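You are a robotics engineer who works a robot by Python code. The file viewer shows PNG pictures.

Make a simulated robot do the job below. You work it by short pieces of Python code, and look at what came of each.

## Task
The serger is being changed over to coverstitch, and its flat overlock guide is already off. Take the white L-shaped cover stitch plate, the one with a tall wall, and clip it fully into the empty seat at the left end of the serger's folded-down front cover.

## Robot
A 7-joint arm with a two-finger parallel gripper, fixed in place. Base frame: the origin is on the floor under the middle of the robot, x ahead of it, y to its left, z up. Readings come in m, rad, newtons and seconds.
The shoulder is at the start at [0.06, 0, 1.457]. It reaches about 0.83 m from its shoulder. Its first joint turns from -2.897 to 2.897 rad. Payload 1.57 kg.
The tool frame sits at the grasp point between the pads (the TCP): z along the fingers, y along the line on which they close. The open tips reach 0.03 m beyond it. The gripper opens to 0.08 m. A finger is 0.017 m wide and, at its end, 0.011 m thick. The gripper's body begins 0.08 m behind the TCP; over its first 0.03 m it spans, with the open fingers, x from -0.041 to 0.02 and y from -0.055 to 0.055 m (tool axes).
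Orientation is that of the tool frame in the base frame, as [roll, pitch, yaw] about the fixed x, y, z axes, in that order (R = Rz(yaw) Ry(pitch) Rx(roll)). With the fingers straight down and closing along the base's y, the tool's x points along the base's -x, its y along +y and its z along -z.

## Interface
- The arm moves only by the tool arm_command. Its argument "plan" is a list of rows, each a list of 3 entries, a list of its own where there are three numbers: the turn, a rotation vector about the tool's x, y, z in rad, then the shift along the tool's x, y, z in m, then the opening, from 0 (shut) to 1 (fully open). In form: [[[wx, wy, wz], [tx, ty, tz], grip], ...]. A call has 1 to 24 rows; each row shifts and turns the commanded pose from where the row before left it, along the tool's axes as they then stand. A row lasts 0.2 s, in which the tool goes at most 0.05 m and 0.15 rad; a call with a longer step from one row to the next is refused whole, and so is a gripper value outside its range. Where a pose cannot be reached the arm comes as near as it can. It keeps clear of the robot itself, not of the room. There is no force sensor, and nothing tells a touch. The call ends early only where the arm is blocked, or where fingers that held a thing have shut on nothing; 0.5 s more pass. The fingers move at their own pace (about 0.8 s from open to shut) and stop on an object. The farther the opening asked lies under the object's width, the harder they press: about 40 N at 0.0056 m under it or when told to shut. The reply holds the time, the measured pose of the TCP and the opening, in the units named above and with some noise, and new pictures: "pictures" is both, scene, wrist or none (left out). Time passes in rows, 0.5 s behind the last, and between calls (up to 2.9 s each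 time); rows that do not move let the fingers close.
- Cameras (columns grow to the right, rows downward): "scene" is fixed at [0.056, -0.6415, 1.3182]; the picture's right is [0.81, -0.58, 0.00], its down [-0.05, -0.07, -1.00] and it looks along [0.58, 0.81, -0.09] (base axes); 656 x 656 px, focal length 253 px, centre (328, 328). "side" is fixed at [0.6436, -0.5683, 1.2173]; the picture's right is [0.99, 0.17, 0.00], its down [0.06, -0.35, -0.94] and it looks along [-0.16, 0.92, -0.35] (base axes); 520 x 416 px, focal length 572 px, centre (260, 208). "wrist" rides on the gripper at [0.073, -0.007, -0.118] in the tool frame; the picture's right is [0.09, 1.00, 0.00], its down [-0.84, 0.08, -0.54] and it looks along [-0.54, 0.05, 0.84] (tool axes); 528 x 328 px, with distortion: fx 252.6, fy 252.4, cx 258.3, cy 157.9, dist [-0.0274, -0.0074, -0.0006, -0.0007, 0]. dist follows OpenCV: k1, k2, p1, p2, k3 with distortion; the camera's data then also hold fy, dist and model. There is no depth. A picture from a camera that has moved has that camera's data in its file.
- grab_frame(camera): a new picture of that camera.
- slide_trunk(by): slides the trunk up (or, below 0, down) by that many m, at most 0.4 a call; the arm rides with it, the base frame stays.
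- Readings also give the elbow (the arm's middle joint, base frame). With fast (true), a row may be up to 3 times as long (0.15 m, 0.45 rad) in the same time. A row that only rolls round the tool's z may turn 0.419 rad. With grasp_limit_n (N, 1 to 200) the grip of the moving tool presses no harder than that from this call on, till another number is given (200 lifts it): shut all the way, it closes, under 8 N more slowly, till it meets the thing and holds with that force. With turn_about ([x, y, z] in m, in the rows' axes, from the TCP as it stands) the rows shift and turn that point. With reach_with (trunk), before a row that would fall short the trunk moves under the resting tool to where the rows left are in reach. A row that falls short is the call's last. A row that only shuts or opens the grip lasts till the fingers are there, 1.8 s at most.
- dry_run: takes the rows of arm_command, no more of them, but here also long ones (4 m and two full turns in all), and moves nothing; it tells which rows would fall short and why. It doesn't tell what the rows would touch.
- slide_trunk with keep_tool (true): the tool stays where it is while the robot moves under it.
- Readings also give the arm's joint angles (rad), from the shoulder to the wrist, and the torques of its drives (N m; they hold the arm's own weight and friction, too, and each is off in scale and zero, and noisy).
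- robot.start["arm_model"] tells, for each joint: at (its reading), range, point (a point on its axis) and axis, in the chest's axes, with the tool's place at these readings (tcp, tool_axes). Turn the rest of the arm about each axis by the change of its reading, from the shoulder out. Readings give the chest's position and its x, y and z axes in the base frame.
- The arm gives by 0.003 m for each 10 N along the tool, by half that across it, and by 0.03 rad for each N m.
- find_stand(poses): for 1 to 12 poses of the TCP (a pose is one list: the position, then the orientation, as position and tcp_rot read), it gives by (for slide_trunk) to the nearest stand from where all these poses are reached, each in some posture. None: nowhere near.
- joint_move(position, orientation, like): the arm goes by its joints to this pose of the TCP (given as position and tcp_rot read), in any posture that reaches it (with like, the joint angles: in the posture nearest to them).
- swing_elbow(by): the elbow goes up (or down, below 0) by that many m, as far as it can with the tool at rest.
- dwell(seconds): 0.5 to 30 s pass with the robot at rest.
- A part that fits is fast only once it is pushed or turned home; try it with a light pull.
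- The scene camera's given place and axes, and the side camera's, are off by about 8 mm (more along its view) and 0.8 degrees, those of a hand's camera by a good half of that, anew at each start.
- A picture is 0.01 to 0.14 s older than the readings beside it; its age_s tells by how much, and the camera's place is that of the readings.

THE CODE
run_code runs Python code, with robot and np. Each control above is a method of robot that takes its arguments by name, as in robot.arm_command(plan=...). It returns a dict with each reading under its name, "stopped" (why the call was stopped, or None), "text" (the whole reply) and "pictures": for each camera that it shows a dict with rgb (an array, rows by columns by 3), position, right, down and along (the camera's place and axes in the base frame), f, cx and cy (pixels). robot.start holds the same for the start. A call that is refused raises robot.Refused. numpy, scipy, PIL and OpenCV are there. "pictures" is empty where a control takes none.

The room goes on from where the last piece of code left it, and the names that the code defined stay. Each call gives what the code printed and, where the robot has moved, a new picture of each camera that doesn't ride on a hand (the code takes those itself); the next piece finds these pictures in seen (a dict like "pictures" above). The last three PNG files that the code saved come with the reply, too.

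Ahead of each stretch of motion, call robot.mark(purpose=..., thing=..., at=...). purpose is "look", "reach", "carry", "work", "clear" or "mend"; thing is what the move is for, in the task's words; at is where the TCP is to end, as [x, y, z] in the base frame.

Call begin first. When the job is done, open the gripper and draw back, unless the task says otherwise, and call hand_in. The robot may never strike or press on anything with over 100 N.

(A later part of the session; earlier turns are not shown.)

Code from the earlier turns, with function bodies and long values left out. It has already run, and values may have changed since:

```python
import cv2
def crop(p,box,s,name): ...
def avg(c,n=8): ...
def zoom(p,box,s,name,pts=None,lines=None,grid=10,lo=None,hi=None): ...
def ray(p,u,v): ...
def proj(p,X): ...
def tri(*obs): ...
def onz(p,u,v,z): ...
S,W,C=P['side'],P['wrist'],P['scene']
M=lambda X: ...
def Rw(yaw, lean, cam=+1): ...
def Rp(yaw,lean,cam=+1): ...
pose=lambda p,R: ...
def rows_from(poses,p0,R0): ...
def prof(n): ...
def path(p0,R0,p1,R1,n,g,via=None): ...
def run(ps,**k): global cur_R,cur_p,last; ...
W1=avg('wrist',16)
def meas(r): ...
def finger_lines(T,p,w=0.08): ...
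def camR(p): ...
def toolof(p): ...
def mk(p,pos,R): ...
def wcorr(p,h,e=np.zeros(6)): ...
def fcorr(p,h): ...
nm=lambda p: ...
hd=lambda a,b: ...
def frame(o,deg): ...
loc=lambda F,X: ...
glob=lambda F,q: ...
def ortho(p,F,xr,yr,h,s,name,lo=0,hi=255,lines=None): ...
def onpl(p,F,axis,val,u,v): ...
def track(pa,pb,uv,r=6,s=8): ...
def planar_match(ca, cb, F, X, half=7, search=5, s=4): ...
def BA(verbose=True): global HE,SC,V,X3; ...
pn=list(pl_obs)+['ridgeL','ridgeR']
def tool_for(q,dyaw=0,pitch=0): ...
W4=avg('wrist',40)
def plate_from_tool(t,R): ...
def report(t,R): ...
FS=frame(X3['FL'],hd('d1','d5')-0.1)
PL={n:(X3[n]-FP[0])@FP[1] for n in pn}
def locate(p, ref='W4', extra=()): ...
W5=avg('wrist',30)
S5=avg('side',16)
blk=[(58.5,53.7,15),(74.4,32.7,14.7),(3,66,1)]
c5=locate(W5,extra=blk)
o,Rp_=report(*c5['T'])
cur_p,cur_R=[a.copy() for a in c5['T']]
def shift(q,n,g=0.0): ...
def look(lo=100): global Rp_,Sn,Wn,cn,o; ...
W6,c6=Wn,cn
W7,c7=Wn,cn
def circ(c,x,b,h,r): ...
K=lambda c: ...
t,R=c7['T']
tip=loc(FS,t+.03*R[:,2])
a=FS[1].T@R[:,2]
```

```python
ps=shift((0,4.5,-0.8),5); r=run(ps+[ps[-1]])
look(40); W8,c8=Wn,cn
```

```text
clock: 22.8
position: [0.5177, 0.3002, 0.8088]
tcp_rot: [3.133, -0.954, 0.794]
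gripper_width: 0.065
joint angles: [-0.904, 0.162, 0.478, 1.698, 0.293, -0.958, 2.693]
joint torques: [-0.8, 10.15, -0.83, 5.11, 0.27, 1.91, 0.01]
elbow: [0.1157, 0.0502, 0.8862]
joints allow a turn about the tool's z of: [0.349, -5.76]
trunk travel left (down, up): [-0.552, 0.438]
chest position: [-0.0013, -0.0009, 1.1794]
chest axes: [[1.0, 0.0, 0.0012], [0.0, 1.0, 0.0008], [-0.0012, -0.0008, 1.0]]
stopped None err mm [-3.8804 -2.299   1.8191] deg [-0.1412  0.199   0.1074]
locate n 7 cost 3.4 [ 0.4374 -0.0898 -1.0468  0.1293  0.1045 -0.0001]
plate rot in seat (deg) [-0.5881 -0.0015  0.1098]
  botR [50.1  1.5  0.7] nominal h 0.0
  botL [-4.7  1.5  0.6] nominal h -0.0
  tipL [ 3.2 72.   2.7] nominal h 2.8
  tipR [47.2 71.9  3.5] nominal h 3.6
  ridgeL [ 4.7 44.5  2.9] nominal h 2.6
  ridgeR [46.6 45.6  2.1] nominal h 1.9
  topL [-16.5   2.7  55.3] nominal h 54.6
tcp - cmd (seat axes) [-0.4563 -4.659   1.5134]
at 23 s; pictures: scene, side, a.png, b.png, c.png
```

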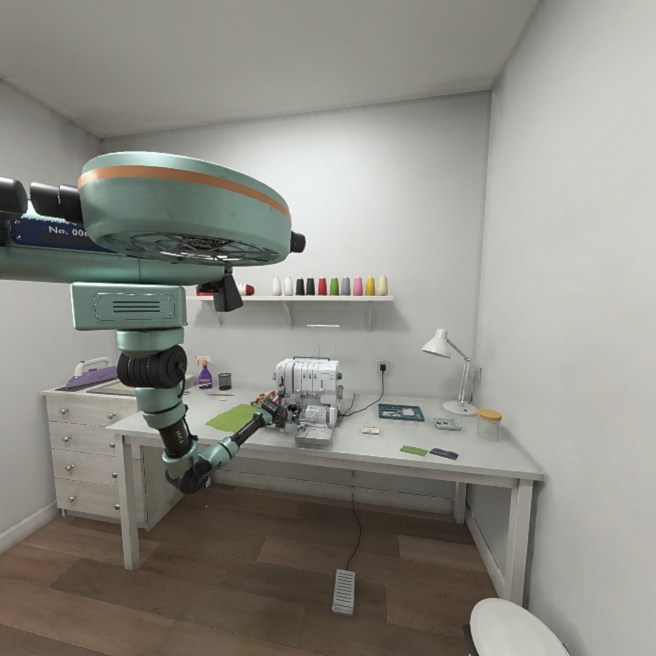

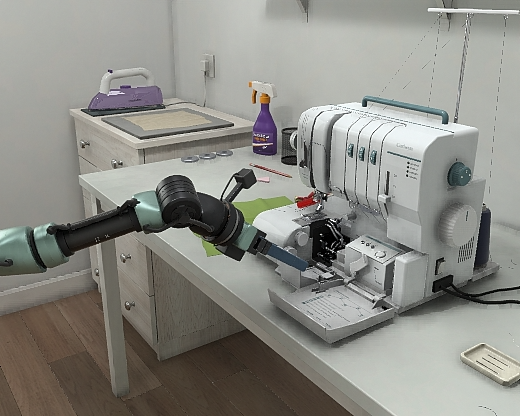

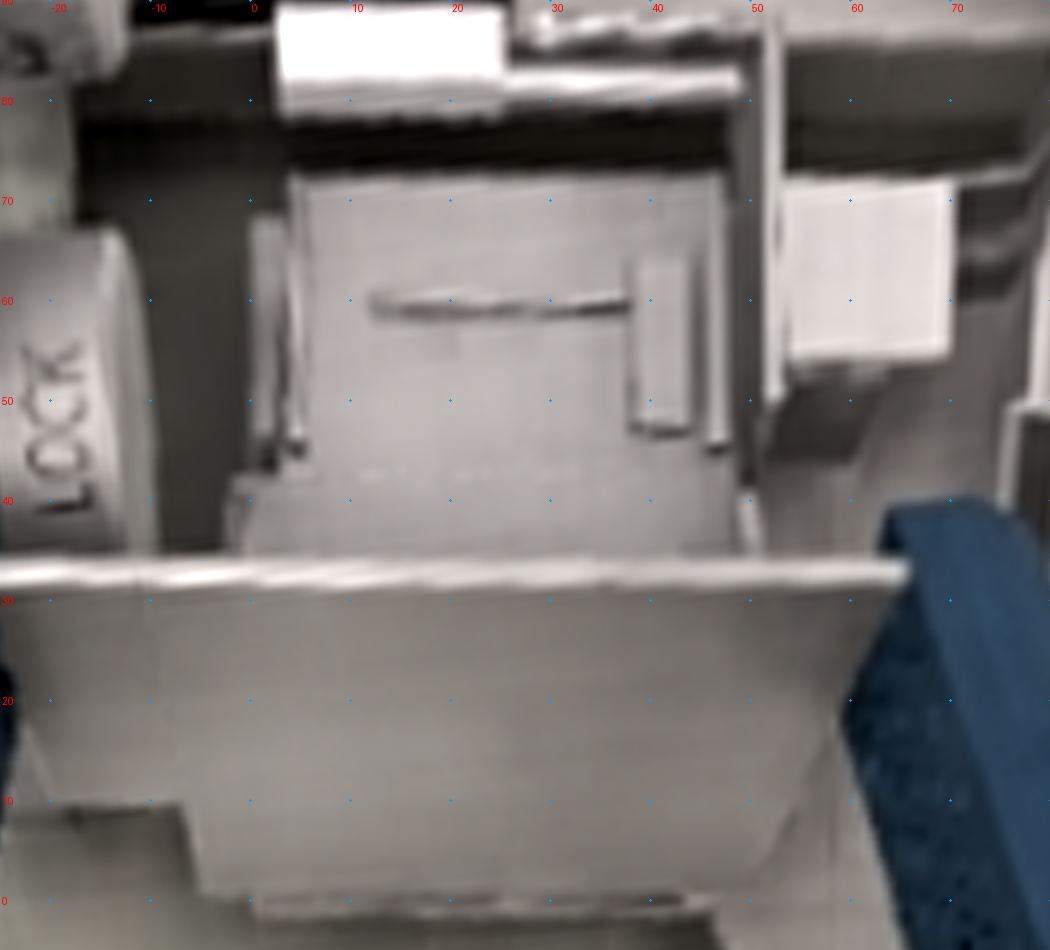

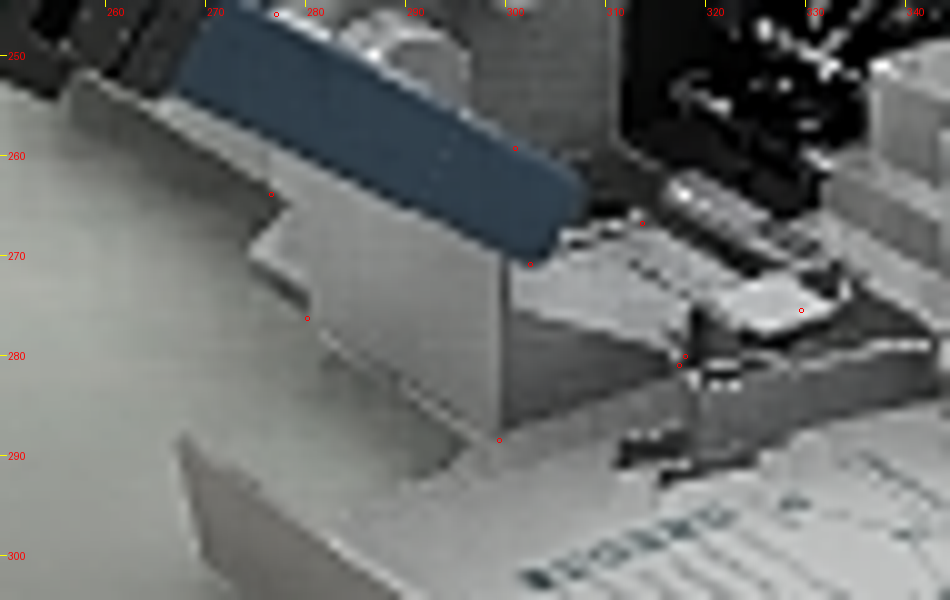

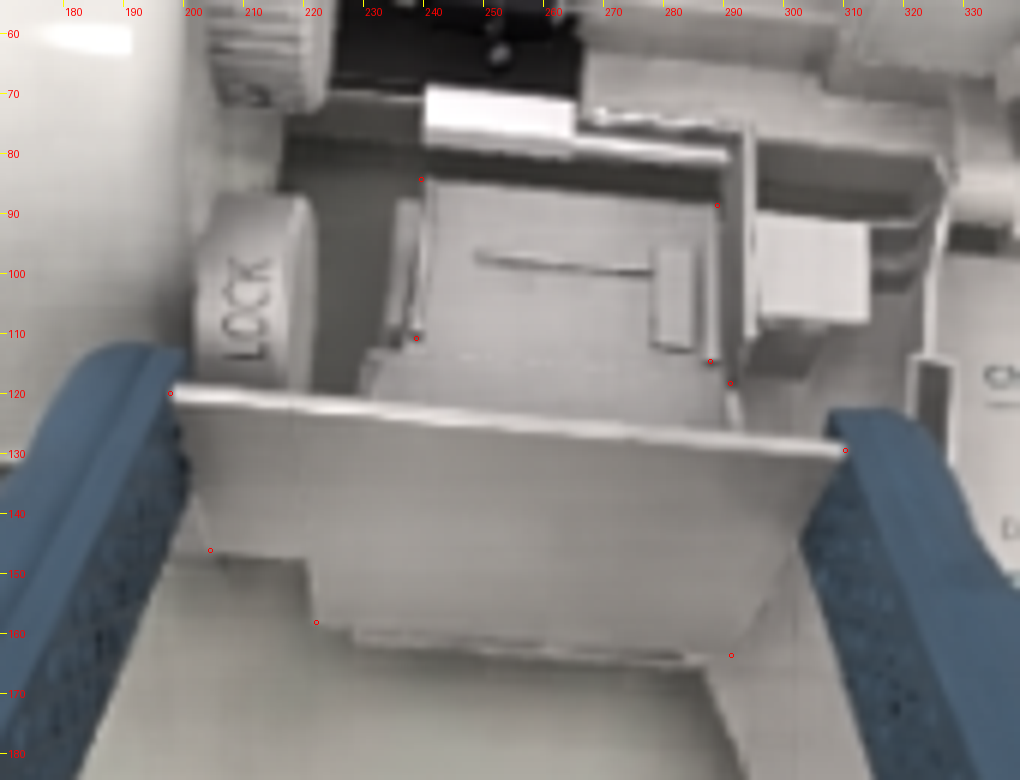

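```python
S8=avg('side',20)
def sh(pa,pb,box):
    f=lambda p:cv2.GaussianBlur(p['rgb'].astype(np.float32).mean(2),(0,0),1.0)
    A,B=f(pa),f(pb); x0,y0,x1,y1=box
    Wm=np.float32([[1,0,x0],[0,1,y0]])
    cc,Wm=cv2.findTransformECC(A[y0:y1,x0:x1],B,Wm,cv2.MOTION_TRANSLATION,(3,100,1e-6),None,1)
    return np.round(Wm[:,2]-[x0,y0],2),round(cc,3)
sb={'lipL':(262,284,280,306),'lipR':(315,322,340,346),'print':(300,295,360,320),'rimR':(350,305,375,330),'machine':(345,140,420,200),'panel':(355,235,395,262),'badge':(248,235,256,250),'tray':(460,345,515,390)}
for n,b in sb.items(): print(n,sh(S5,S8,b),sh(S,S5,b))
wb={'tongue':(245,90,287,116),'walltop':(210,116,300,135),'block':(297,88,318,112),'print':(345,110,440,150),'knob':(204,92,220,116),'badge':(70,95,130,125),'rod':(238,64,285,82)}
for n,b in wb.items():
    try: print(n,sh(W7,W8,b))
    except Exception as e: print(n,'x')
for n in ['tongue','walltop']: print(n,[sh(W4,p,wb[n]) for p in (W5,W6,W7,W8)])
zoom(W8,(0,0,528,328),2,'a.png',grid=50)
d=S8['rgb'].astype(float).mean(2)-S5['rgb'].astype(float).mean(2)
zoom(np.clip(128+3*d,0,255).astype(np.uint8)[...,None].repeat(3,2),(230,200,430,360),5,'b.png')
```

```text
lipL (array([-2.2 , -9.45]), 0.646) (array([ 5.22, 11.92]), 0.794)
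lipR (array([ 0.14, -0.58]), 0.996) (array([0.42, 0.04]), 0.997)
print (array([ 0.11, -0.29]), 0.972) (array([ 0.3 , -0.13]), 0.834)
rimR (array([-0.05, -0.36]), 0.997) (array([ 0.56, -0.26]), 0.996)
machine (array([ 0., -0.]), 1.0) (array([-0.01, -0.06]), 0.984)
panel (array([-0.01, -0.  ]), 1.0) (array([0.04, 0.01]), 0.969)
badge (array([ 10.01, -13.95]), 0.927) (array([-2. ,  2.8]), 0.841)
tray (array([-0.02,  0.01]), 1.0) (array([-0.25, -0.01]), 0.984)
tongue (array([0.04, 0.  ]), 0.986)
walltop (array([0.19, 0.09]), 0.998)
block (array([0.51, 0.18]), 0.997)
print (array([0.45, 0.02]), 0.989)
knob (array([0.31, 0.96]), 0.993)
badge (array([0.81, 0.87]), 0.997)
rod (array([0.36, 0.22]), 0.997)
tongue [(array([0.03, 0.06]), 0.97), (array([-0.47,  0.21]), 0.865), (array([-0.32,  0.28]), 0.779), (array([-0.11,  0.27]), 0.762)]
walltop [(array([0.05, 0.17]), 0.981), (array([1.61, 0.62]), 0.896), (array([-1.27,  0.61]), 0.798), (array([-0.99,  0.64]), 0.783)]
at 23 s; pictures: a.png, b.png
```

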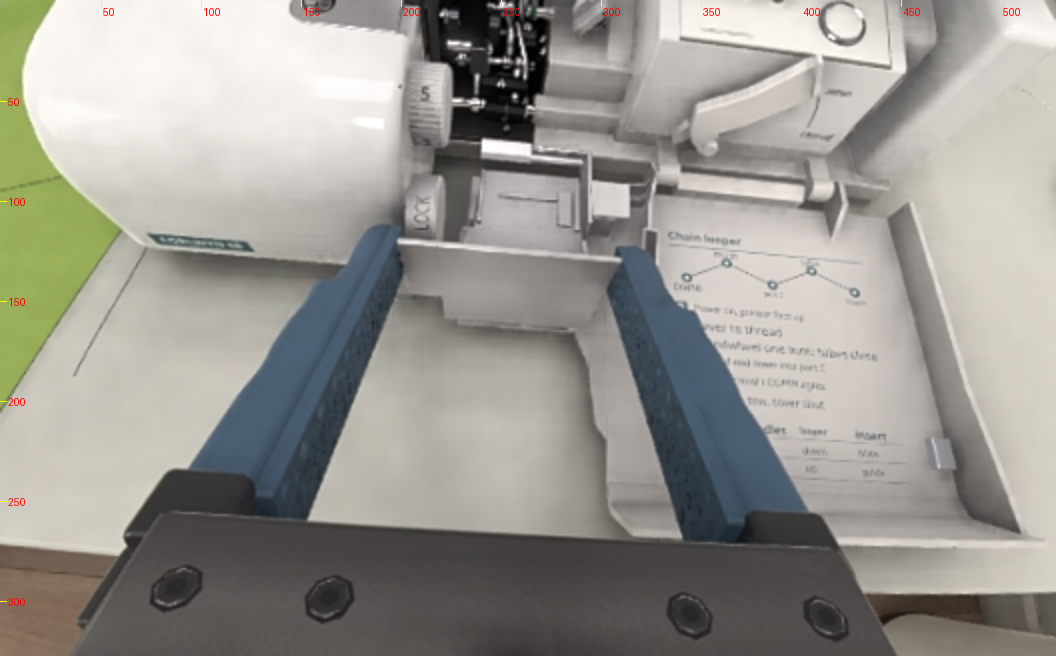

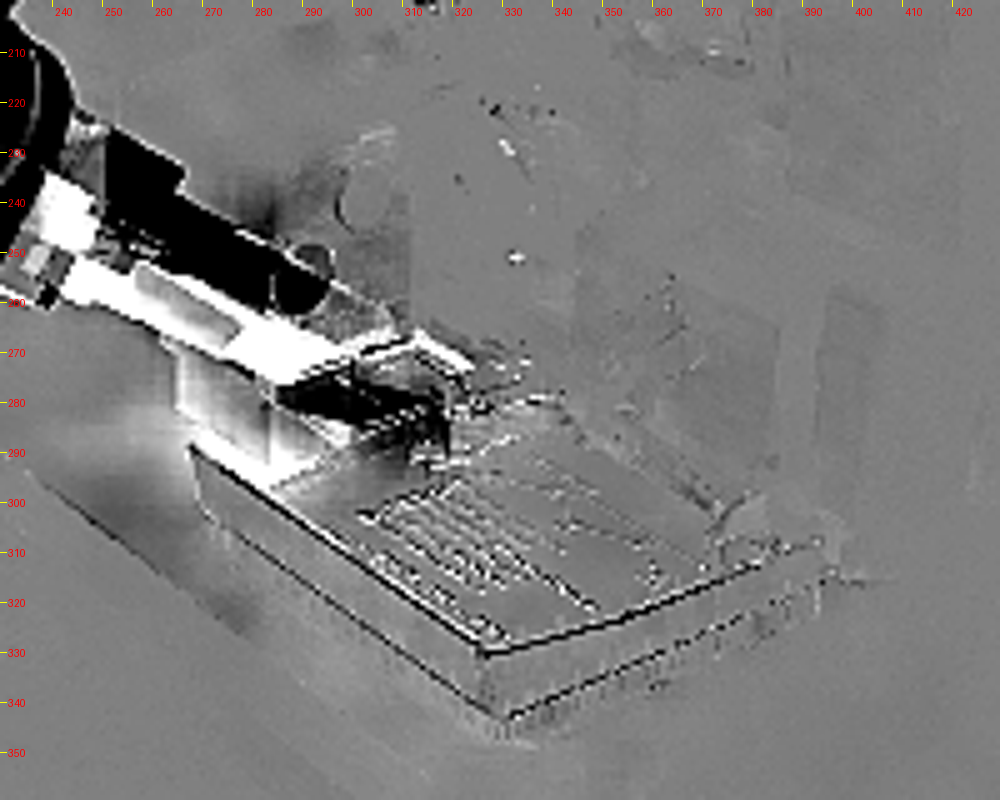

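```python
p_neutral=cur_p-FS[1]@np.array([0,4.5,-0.8])/1000
ps=shift((0,4,-1.8),5); r=run(ps+[ps[-1]])
look(40); W9,c9,S9=Wn,cn,Sn
for n in ['lipR','rimR','machine','panel']: print(n,sh(S5,S9,sb[n]))
for n,b in wb.items(): print(n,sh(W8,W9,b))
```

```text
clock: 24.1
position: [0.5179, 0.3003, 0.8091]
tcp_rot: [3.133, -0.95, 0.792]
gripper_width: 0.065
joint angles: [-0.902, 0.168, 0.478, 1.695, 0.29, -0.962, 2.693]
joint torques: [-0.67, 11.31, -0.74, 3.92, 0.15, 2.52, -0.04]
elbow: [0.1178, 0.051, 0.8874]
joints allow a turn about the tool's z of: [0.349, -5.76]
trunk travel left (down, up): [-0.552, 0.438]
chest position: [-0.0017, -0.001, 1.1797]
chest axes: [[1.0, 0.0, 0.0021], [0.0, 1.0, 0.0014], [-0.0021, -0.0014, 1.0]]
stopped None err mm [-6.5084 -5.0279  3.9191] deg [-0.3042  0.3601 -0.0073]
locate n 7 cost 5.2 [-0.6359  1.4067 -1.3299  0.0932  0.0751  0.1293]
plate rot in seat (deg) [-0.7315  0.0465  0.0915]
  botR [50.2  1.7  0.7] nominal h 0.0
  botL [-4.6  1.7  0.7] nominal h -0.0
  tipL [ 3.4 72.2  2.6] nominal h 2.8
  tipR [47.3 72.1  3.4] nominal h 3.6
  ridgeL [ 4.8 44.7  2.8] nominal h 2.6
  ridgeR [46.7 45.8  2. ] nominal h 1.9
  topL [-16.3   3.1  55.3] nominal h 54.6
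tcp - cmd (seat axes) [-0.3108 -8.3293  3.3897]
lipR (array([ 0.11, -0.74]), 0.996)
rimR (array([-0.08, -0.4 ]), 0.997)
machine (array([0.01, 0.  ]), 1.0)
panel (array([-0.01, -0.  ]), 1.0)
tongue (array([-0.23,  0.1 ]), 0.986)
walltop (array([-0.01,  0.04]), 0.999)
block (array([-0.02,  0.12]), 0.999)
print (array([0.05, 0.06]), 0.996)
knob (array([0.1 , 0.26]), 0.986)
badge (array([-0. ,  0.2]), 0.998)
rod (array([0.04, 0.28]), 0.995)
at 24 s; pictures: scene, side, a.png, b.png, c.png
```

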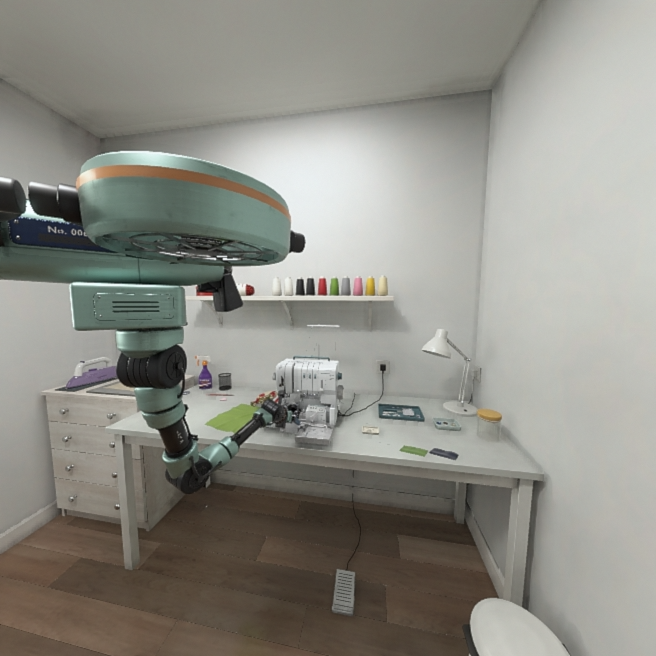

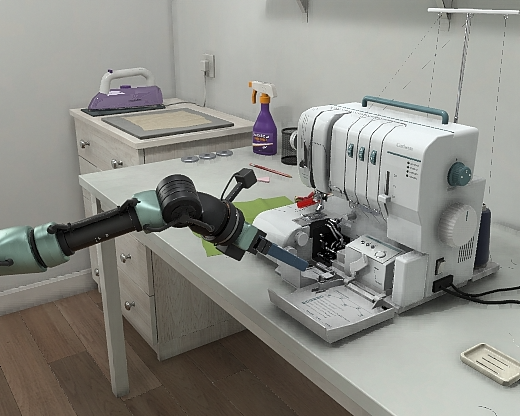

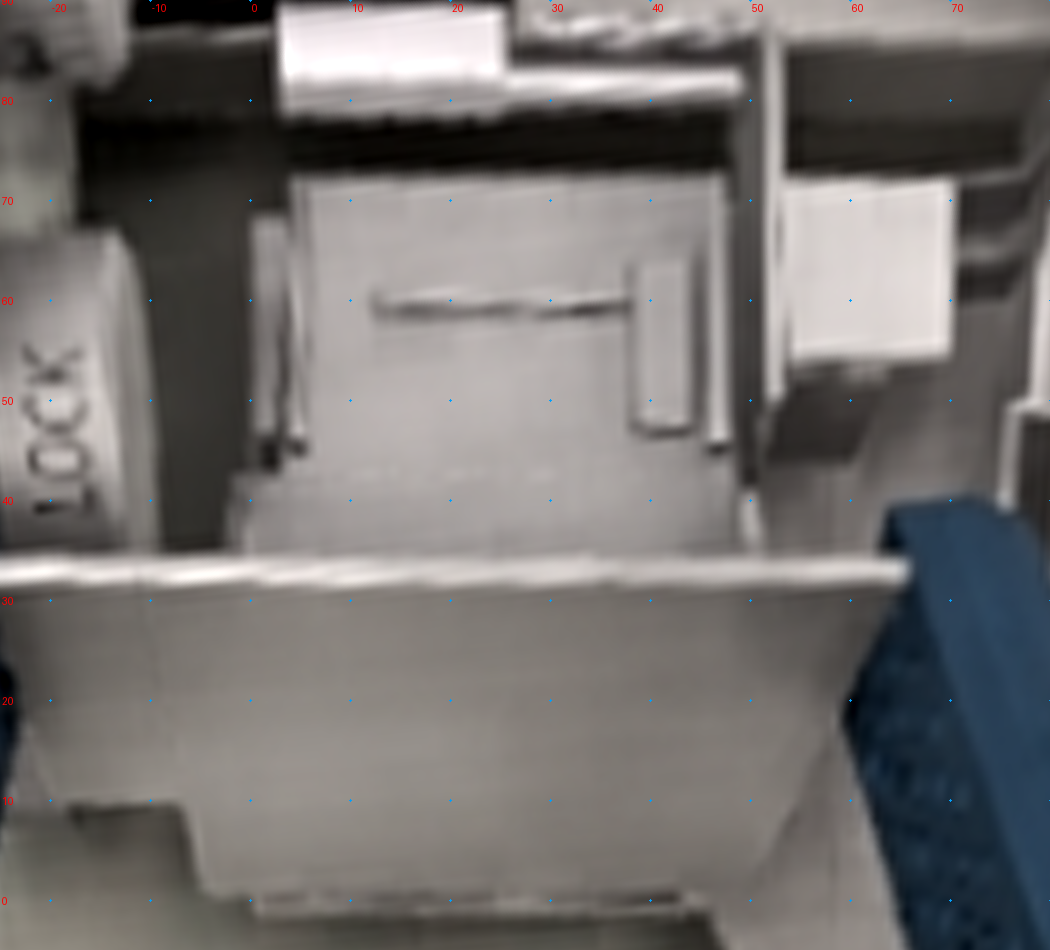

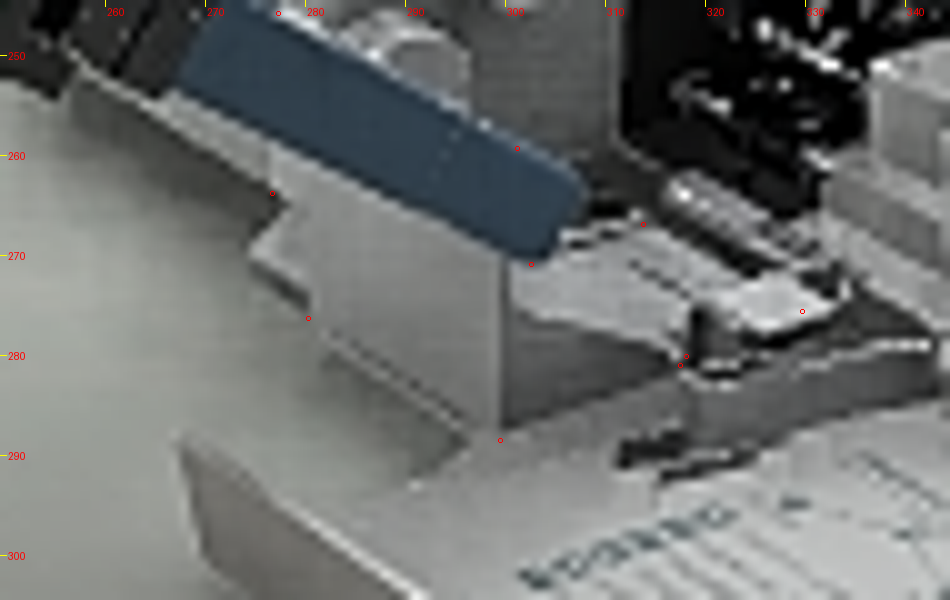

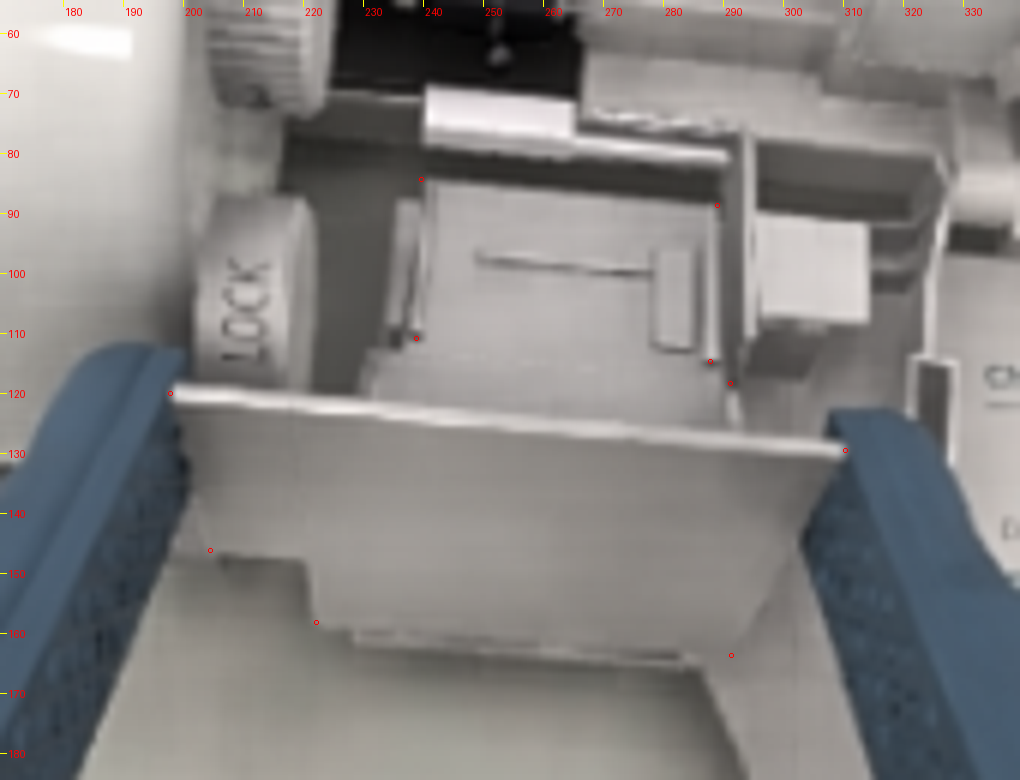

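```python
tgt=p_neutral+FS[1]@np.array([0,-2.2,0])/1000
robot.mark(purpose='work',thing='cover stitch plate, light pull to check that it is clipped in',at=list(map(float,tgt)))
ps=path(cur_p,cur_R,tgt,cur_R,7,0.0); r=run(ps+[ps[-1]])
look(40); W10,c10,S10=Wn,cn,Sn
for n in ['lipR','rimR','machine','panel']: print(n,sh(S5,S10,sb[n]))
for n,b in wb.items(): print(n,sh(W9,W10,b))
```

```text
clock: 25.8
position: [0.5181, 0.3, 0.8074]
tcp_rot: [3.134, -0.965, 0.793]
gripper_width: 0.065
joint angles: [-0.904, 0.15, 0.476, 1.705, 0.304, -0.942, 2.691]
joint torques: [-0.17, 7.21, -0.2, 5.73, 0.22, 0.61, -0.03]
elbow: [0.1145, 0.0483, 0.8876]
joints allow a turn about the tool's z of: [0.349, -5.76]
trunk travel left (down, up): [-0.552, 0.438]
chest position: [0.0003, 0.0001, 1.1794]
chest axes: [[1.0, 0.0, -0.0002], [0.0, 1.0, -0.0002], [0.0002, 0.0002, 1.0]]
stopped None err mm [ 1.2564  2.2394 -0.3809] deg [ 0.3307 -0.22    0.0973]
locate n 7 cost 1.7 [ 0.0578 -0.3054  0.0203 -0.0144 -0.0195 -0.0724]
plate rot in seat (deg) [-0.0637  0.0954  0.1931]
  botR [50.2  1.6  0.3] nominal h 0.0
  botL [-4.6  1.5  0.4] nominal h -0.0
  tipL [ 3.3 72.   3.1] nominal h 2.8
  tipR [47.2 71.9  3.9] nominal h 3.6
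  ridgeL [ 4.8 44.5  3. ] nominal h 2.6
  ridgeR [46.7 45.7  2.2] nominal h 1.9
  topL [-16.2   2.2  55.1] nominal h 54.6
tcp - cmd (seat axes) [-0.1902  1.5277  0.2655]
lipR (array([-0. , -0.1]), 0.999)
rimR (array([ 0.02, -0.05]), 1.0)
machine (array([0.01, 0.  ]), 1.0)
panel (array([-0.01, -0.02]), 1.0)
tongue (array([0.07, 0.03]), 0.987)
walltop (array([ 0.  , -0.06]), 0.996)
block (array([-0.01,  0.01]), 0.999)
print (array([-0.01,  0.02]), 0.999)
knob (array([-0.17, -1.15]), 0.982)
badge (array([-0.35, -0.67]), 0.995)
rod (array([-0.04,  0.13]), 0.998)
at 26 s; pictures: scene, side, a.png, b.png, c.png
```

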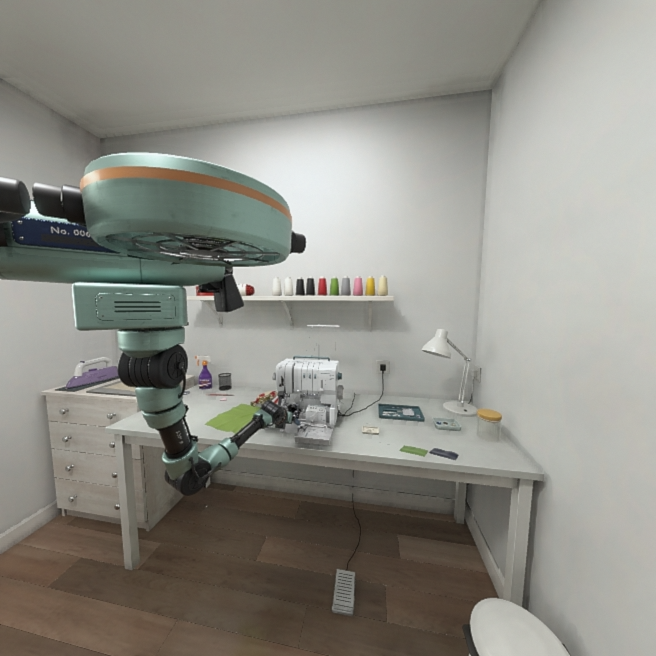

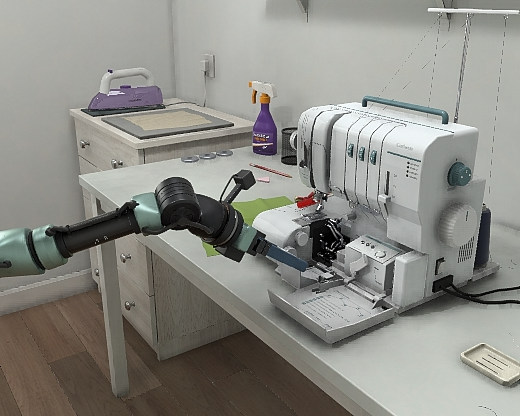

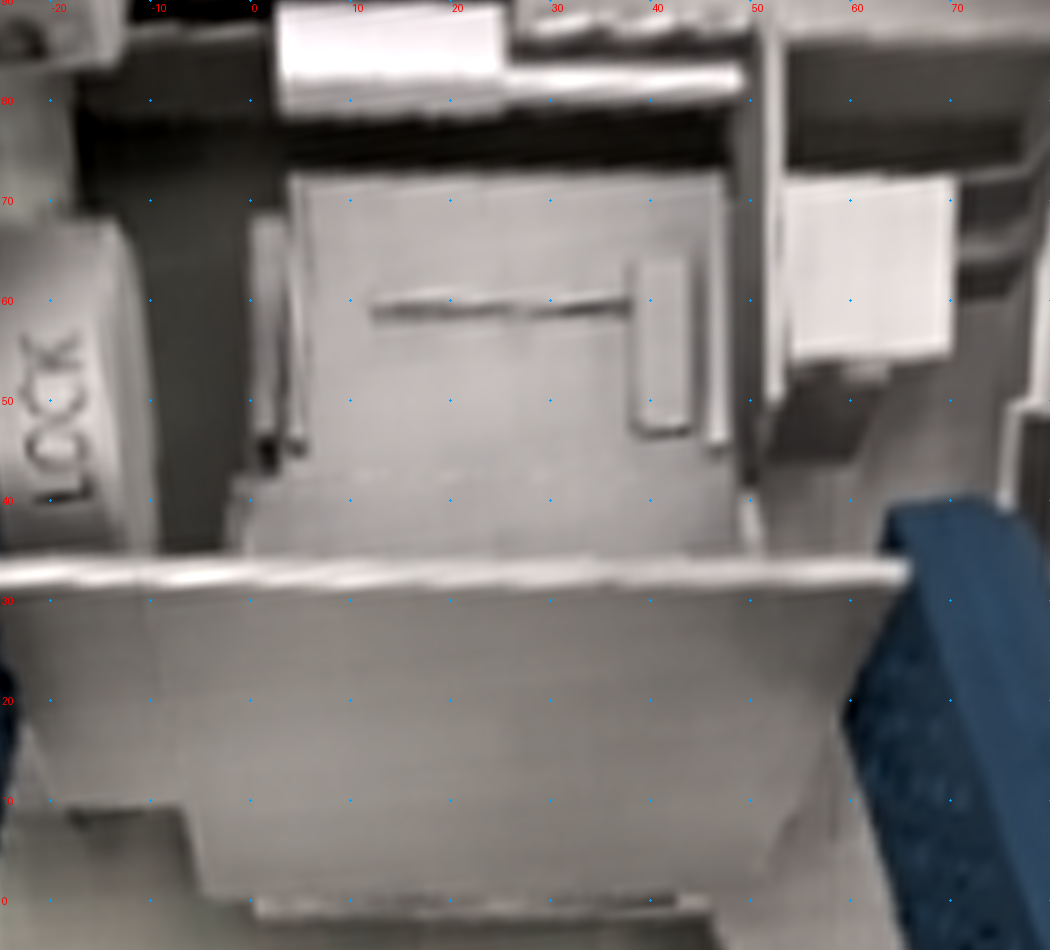

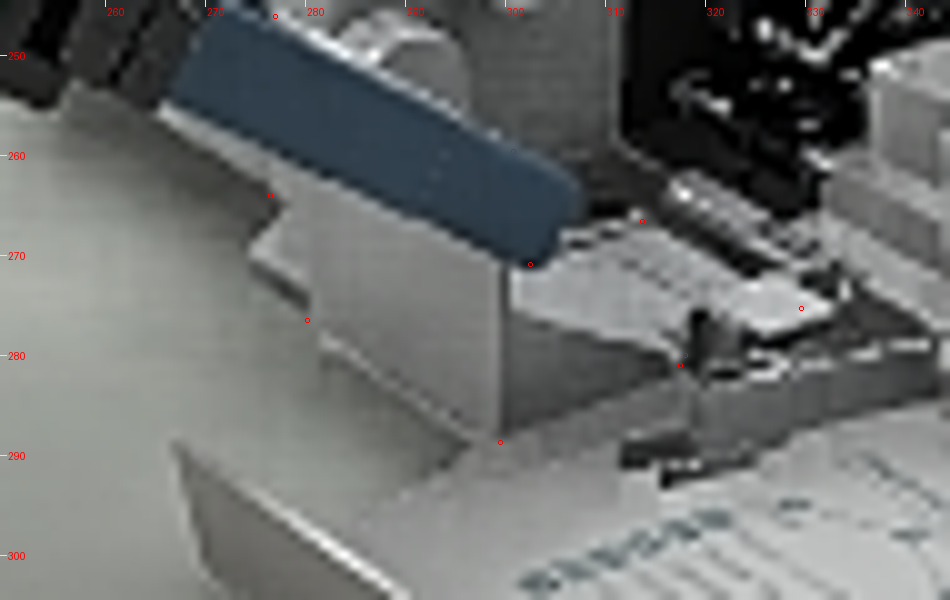

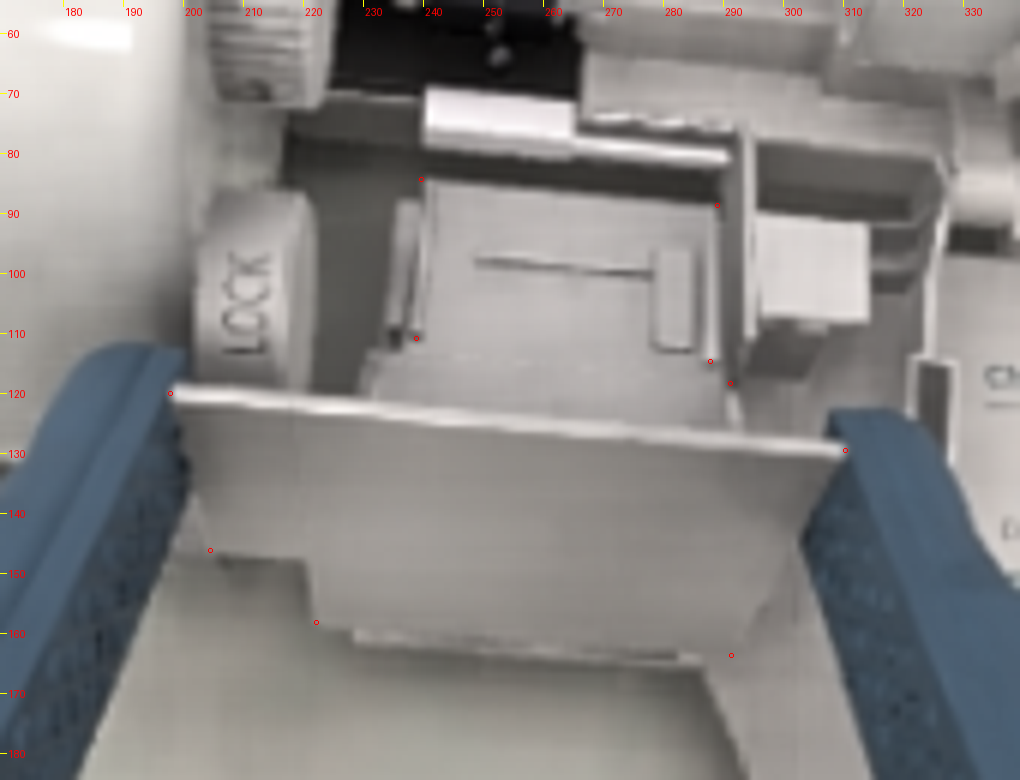

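```python
ps=shift((0,-2.5,0.3),3); r=run(ps+[ps[-1]])
look(40); W11,c11,S11=Wn,cn,Sn
for n in ['lipR','rimR','machine','panel']: print(n,sh(S5,S11,sb[n]))
for n,b in wb.items(): print(n,sh(W9,W11,b))
```

```text
clock: 26.7
position: [0.518, 0.3, 0.8073]
tcp_rot: [3.134, -0.966, 0.793]
gripper_width: 0.065
joint angles: [-0.904, 0.148, 0.476, 1.707, 0.305, -0.941, 2.691]
joint torques: [-0.49, 4.46, -0.12, 5.71, 0.19, -0.06, -0.07]
elbow: [0.1131, 0.0496, 0.8875]
joints allow a turn about the tool's z of: [0.349, -5.76]
trunk travel left (down, up): [-0.552, 0.438]
chest position: [0.0015, -0.0006, 1.1793]
chest axes: [[1.0, 0.0, -0.0009], [0.0, 1.0, -0.0006], [0.0009, 0.0006, 1.0]]
stopped None err mm [ 2.9239  4.0074 -0.7809] deg [ 0.3715 -0.2602  0.0973]
locate n 7 cost 1.9 [-0.0429 -0.3544  0.117  -0.0172 -0.0008 -0.1327]
plate rot in seat (deg) [0.0505 0.0939 0.1789]
  botR [50.2  1.6  0.3] nominal h 0.0
  botL [-4.6  1.5  0.4] nominal h -0.0
  tipL [ 3.3 72.   3.2] nominal h 2.8
  tipR [47.2 71.9  4. ] nominal h 3.6
  ridgeL [ 4.8 44.5  3. ] nominal h 2.6
  ridgeR [46.7 45.7  2.2] nominal h 1.9
  topL [-16.3   2.1  55. ] nominal h 54.6
tcp - cmd (seat axes) [-0.212   3.8935 -0.1268]
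lipR (array([-0.11, -0.07]), 0.999)
rimR (array([0.03, 0.01]), 1.0)
machine (array([0.01, 0.  ]), 1.0)
panel (array([-0.01, -0.02]), 1.0)
tongue (array([ 0.12, -0.01]), 0.981)
walltop (array([ 0.04, -0.12]), 0.995)
block (array([-0.06,  0.02]), 1.0)
print (array([-0.05,  0.03]), 0.997)
knob (array([-0.19, -1.27]), 0.979)
badge (array([-0.41, -0.74]), 0.995)
rod (array([-0.05,  0.17]), 0.998)
at 27 s; pictures: scene, side, a.png, b.png, c.png
```

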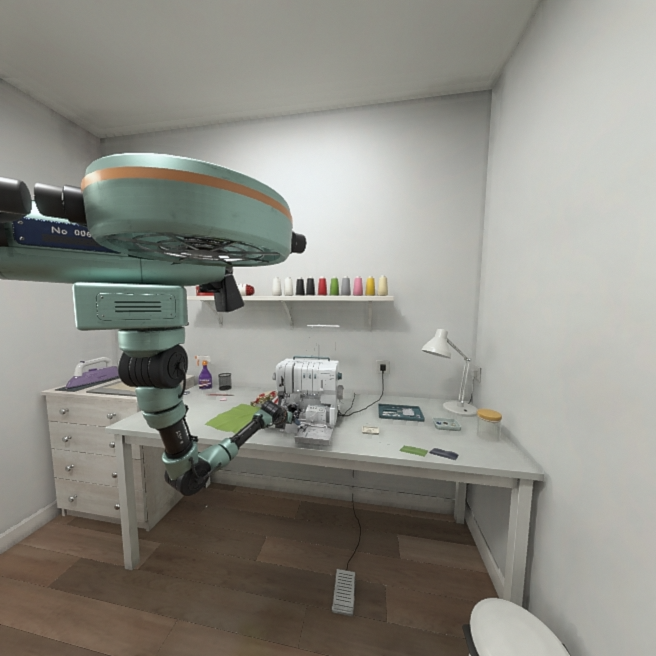

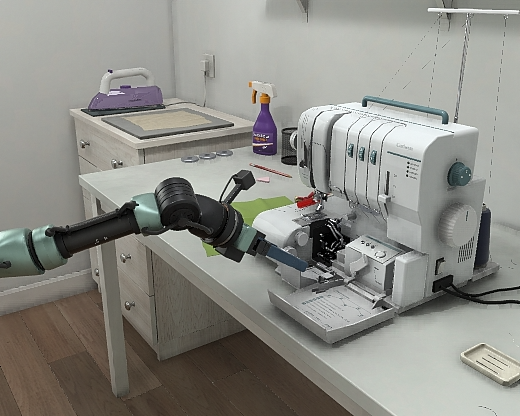

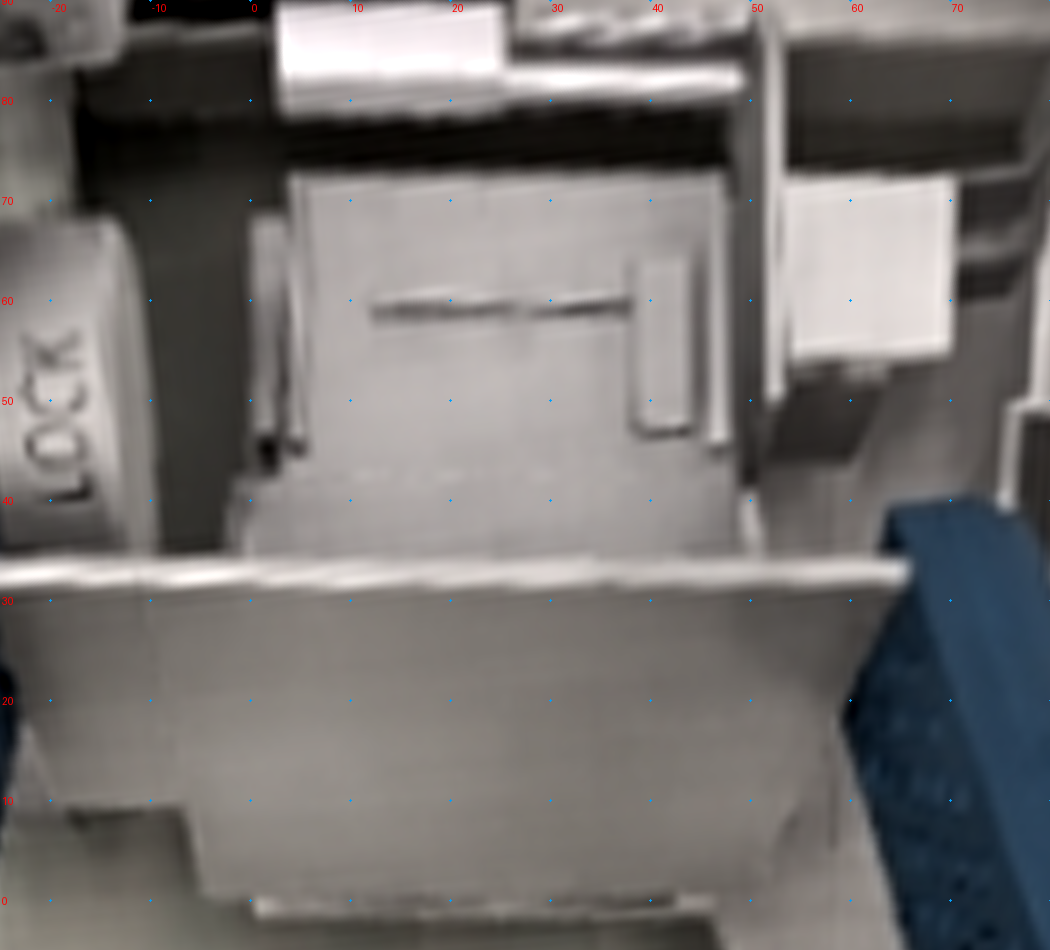

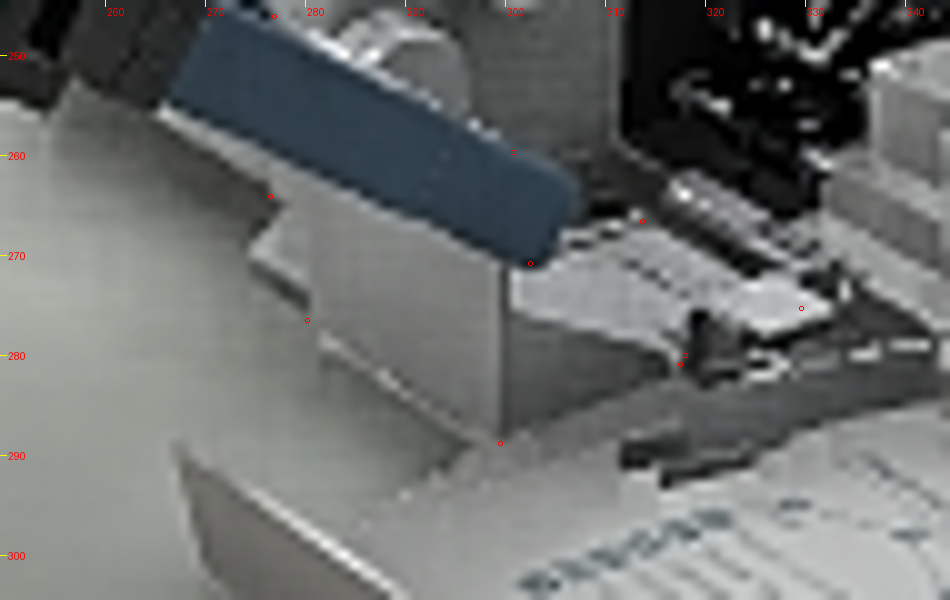

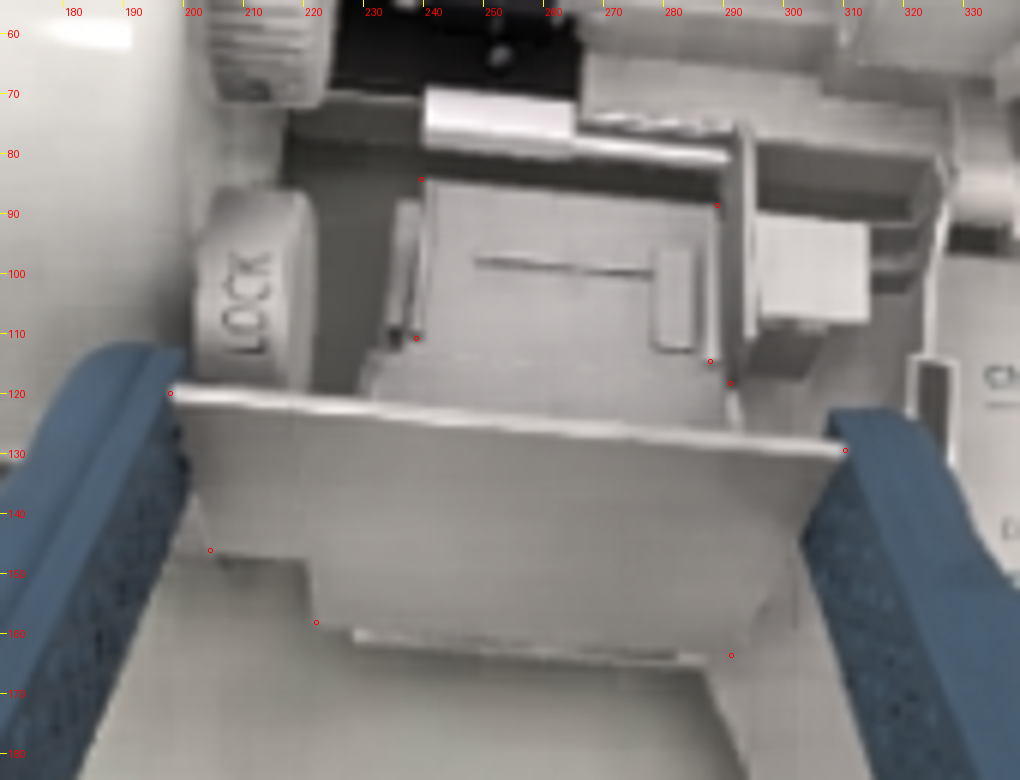

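```python
pe=cur_p-0.10*cur_R[:,2]
robot.mark(purpose='clear',thing='cover stitch plate',at=list(map(float,pe)))
r=run([(cur_p.copy(),cur_R.copy(),1.0)]+path(cur_p,cur_R,pe,cur_R,6,1.0))
We=avg('wrist',16); Se=avg('side',12)
ce=locate(We,extra=blk[:2])
pts=np.array([o+Rp_@PL[n] for n in pn])
for n in ['lipR','rimR','machine','panel','tray']: print(n,sh(S5,Se,sb[n]))
zoom(We,(0,0,528,328),2,'a.png',grid=50)
zoom(We,(190,25,330,135),7,'b.png',pts=proj(ce,pts))
zoom(Se,(245,215,355,310),9,'c.png',pts=proj(V['S'],pts))
```

```text
clock: 28.7
position: [0.456, 0.2381, 0.8648]
tcp_rot: [3.134, -0.966, 0.791]
gripper_width: 0.0801
joint angles: [-0.885, -0.086, 0.478, 2.138, 0.361, -1.147, 2.796]
joint torques: [-0.16, 5.5, 0.47, 4.99, 0.34, 0.66, 0.01]
elbow: [0.073, -0.0062, 0.8799]
joints allow a turn about the tool's z of: [0.175, -6.283]
trunk travel left (down, up): [-0.552, 0.438]
chest position: [-0.0009, -0.0008, 1.1795]
chest axes: [[1.0, 0.0, 0.0001], [0.0, 1.0, 0.0], [-0.0001, 0.0, 1.0]]
stopped None err mm [-0.9743 -0.2882 -0.778 ] deg [ 0.3712 -0.2606 -0.0173]
locate n 10 cost 4.2 [ 0.6749 -0.0581 -0.1024  0.0767  0.0964 -0.1122]
lipR (array([-0.12, -0.12]), 0.999)
rimR (array([-0.02,  0.01]), 1.0)
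machine (array([ 0., -0.]), 1.0)
panel (array([-0.02,  0.  ]), 1.0)
tray (array([-0.02,  0.02]), 0.999)
at 29 s; pictures: scene, side, a.png, b.png, c.png
```

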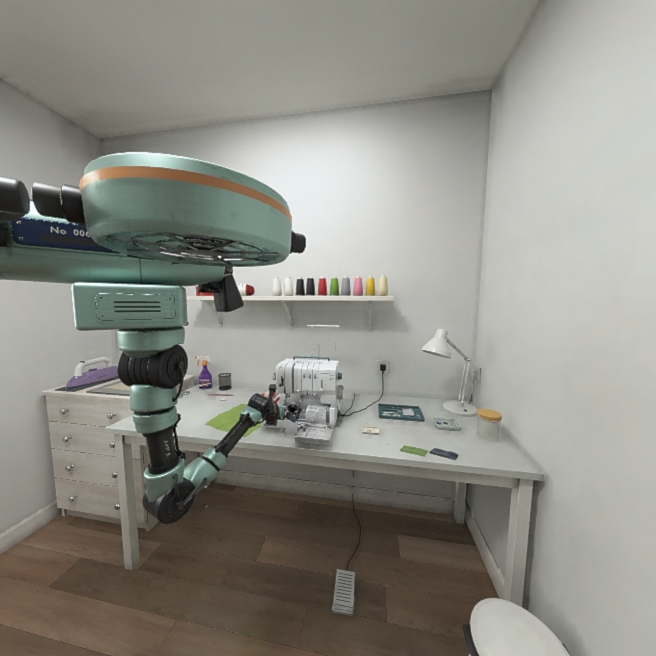

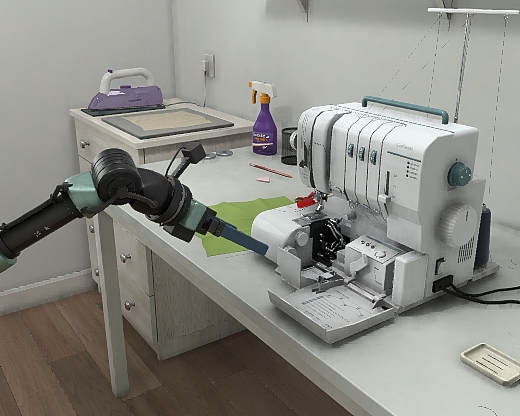

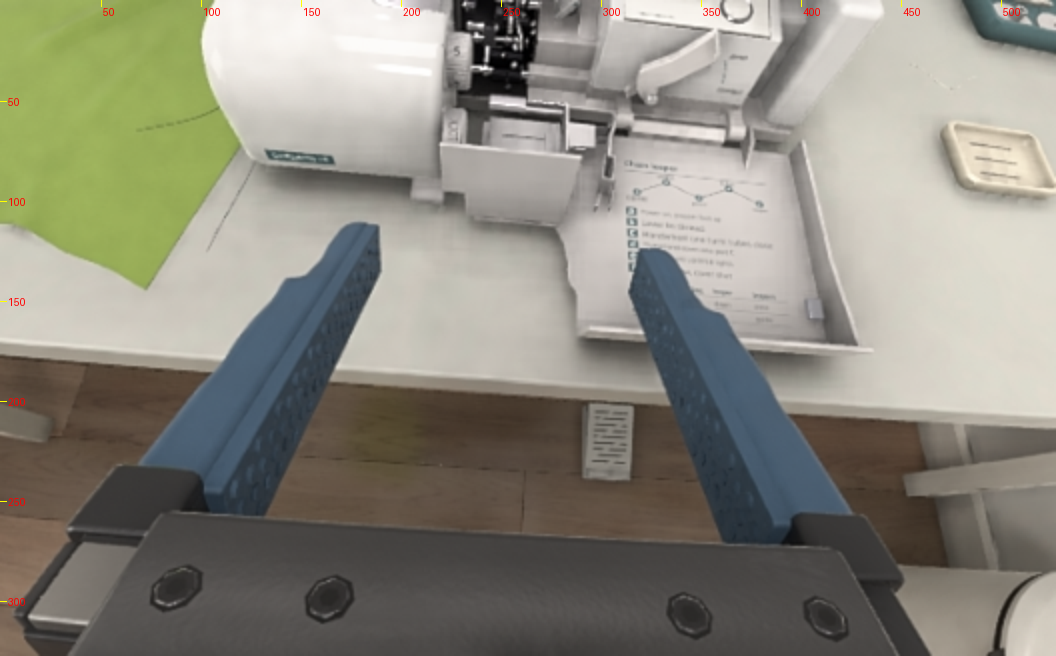

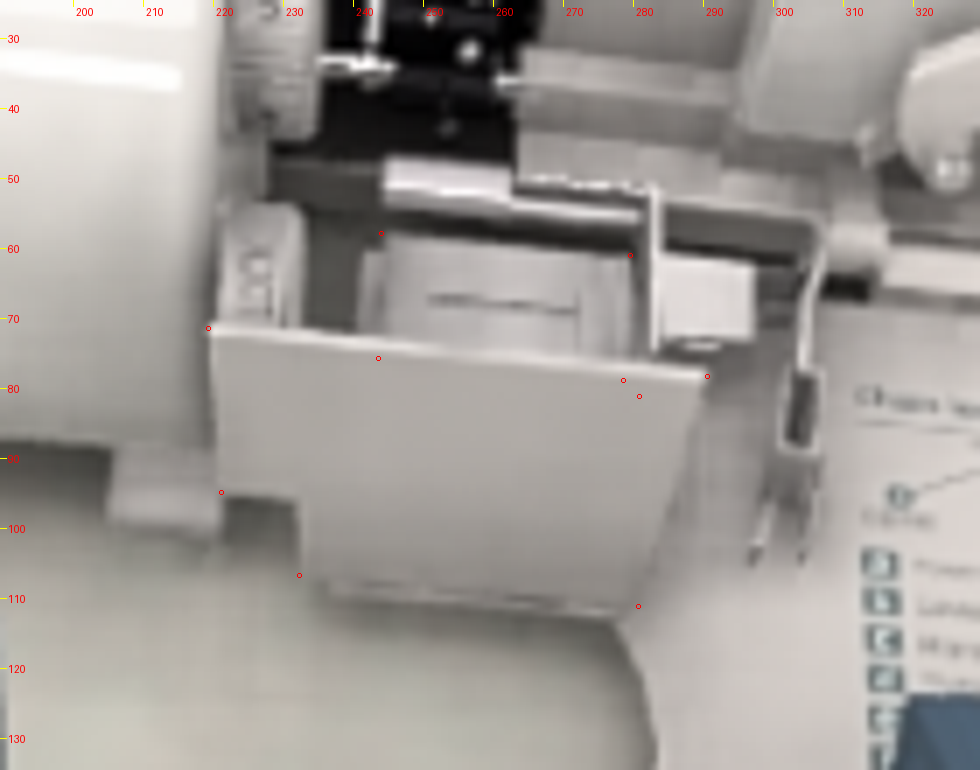

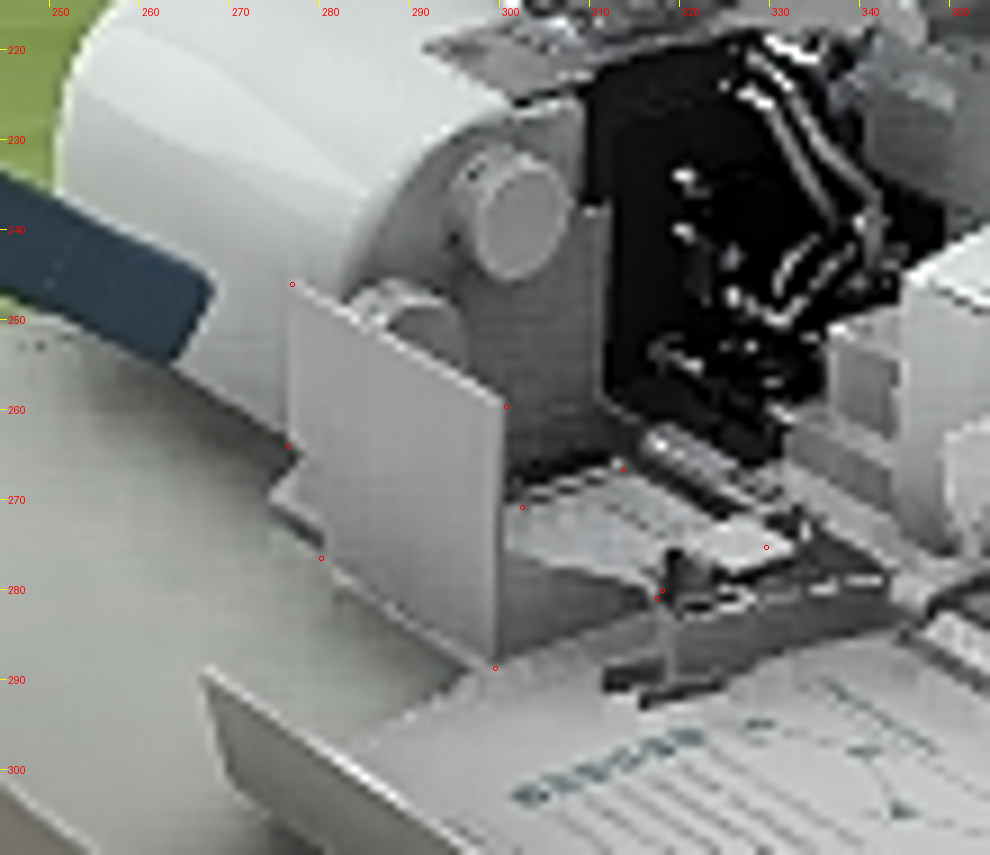

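Request:
hand_in()

```text
Handed in.
```

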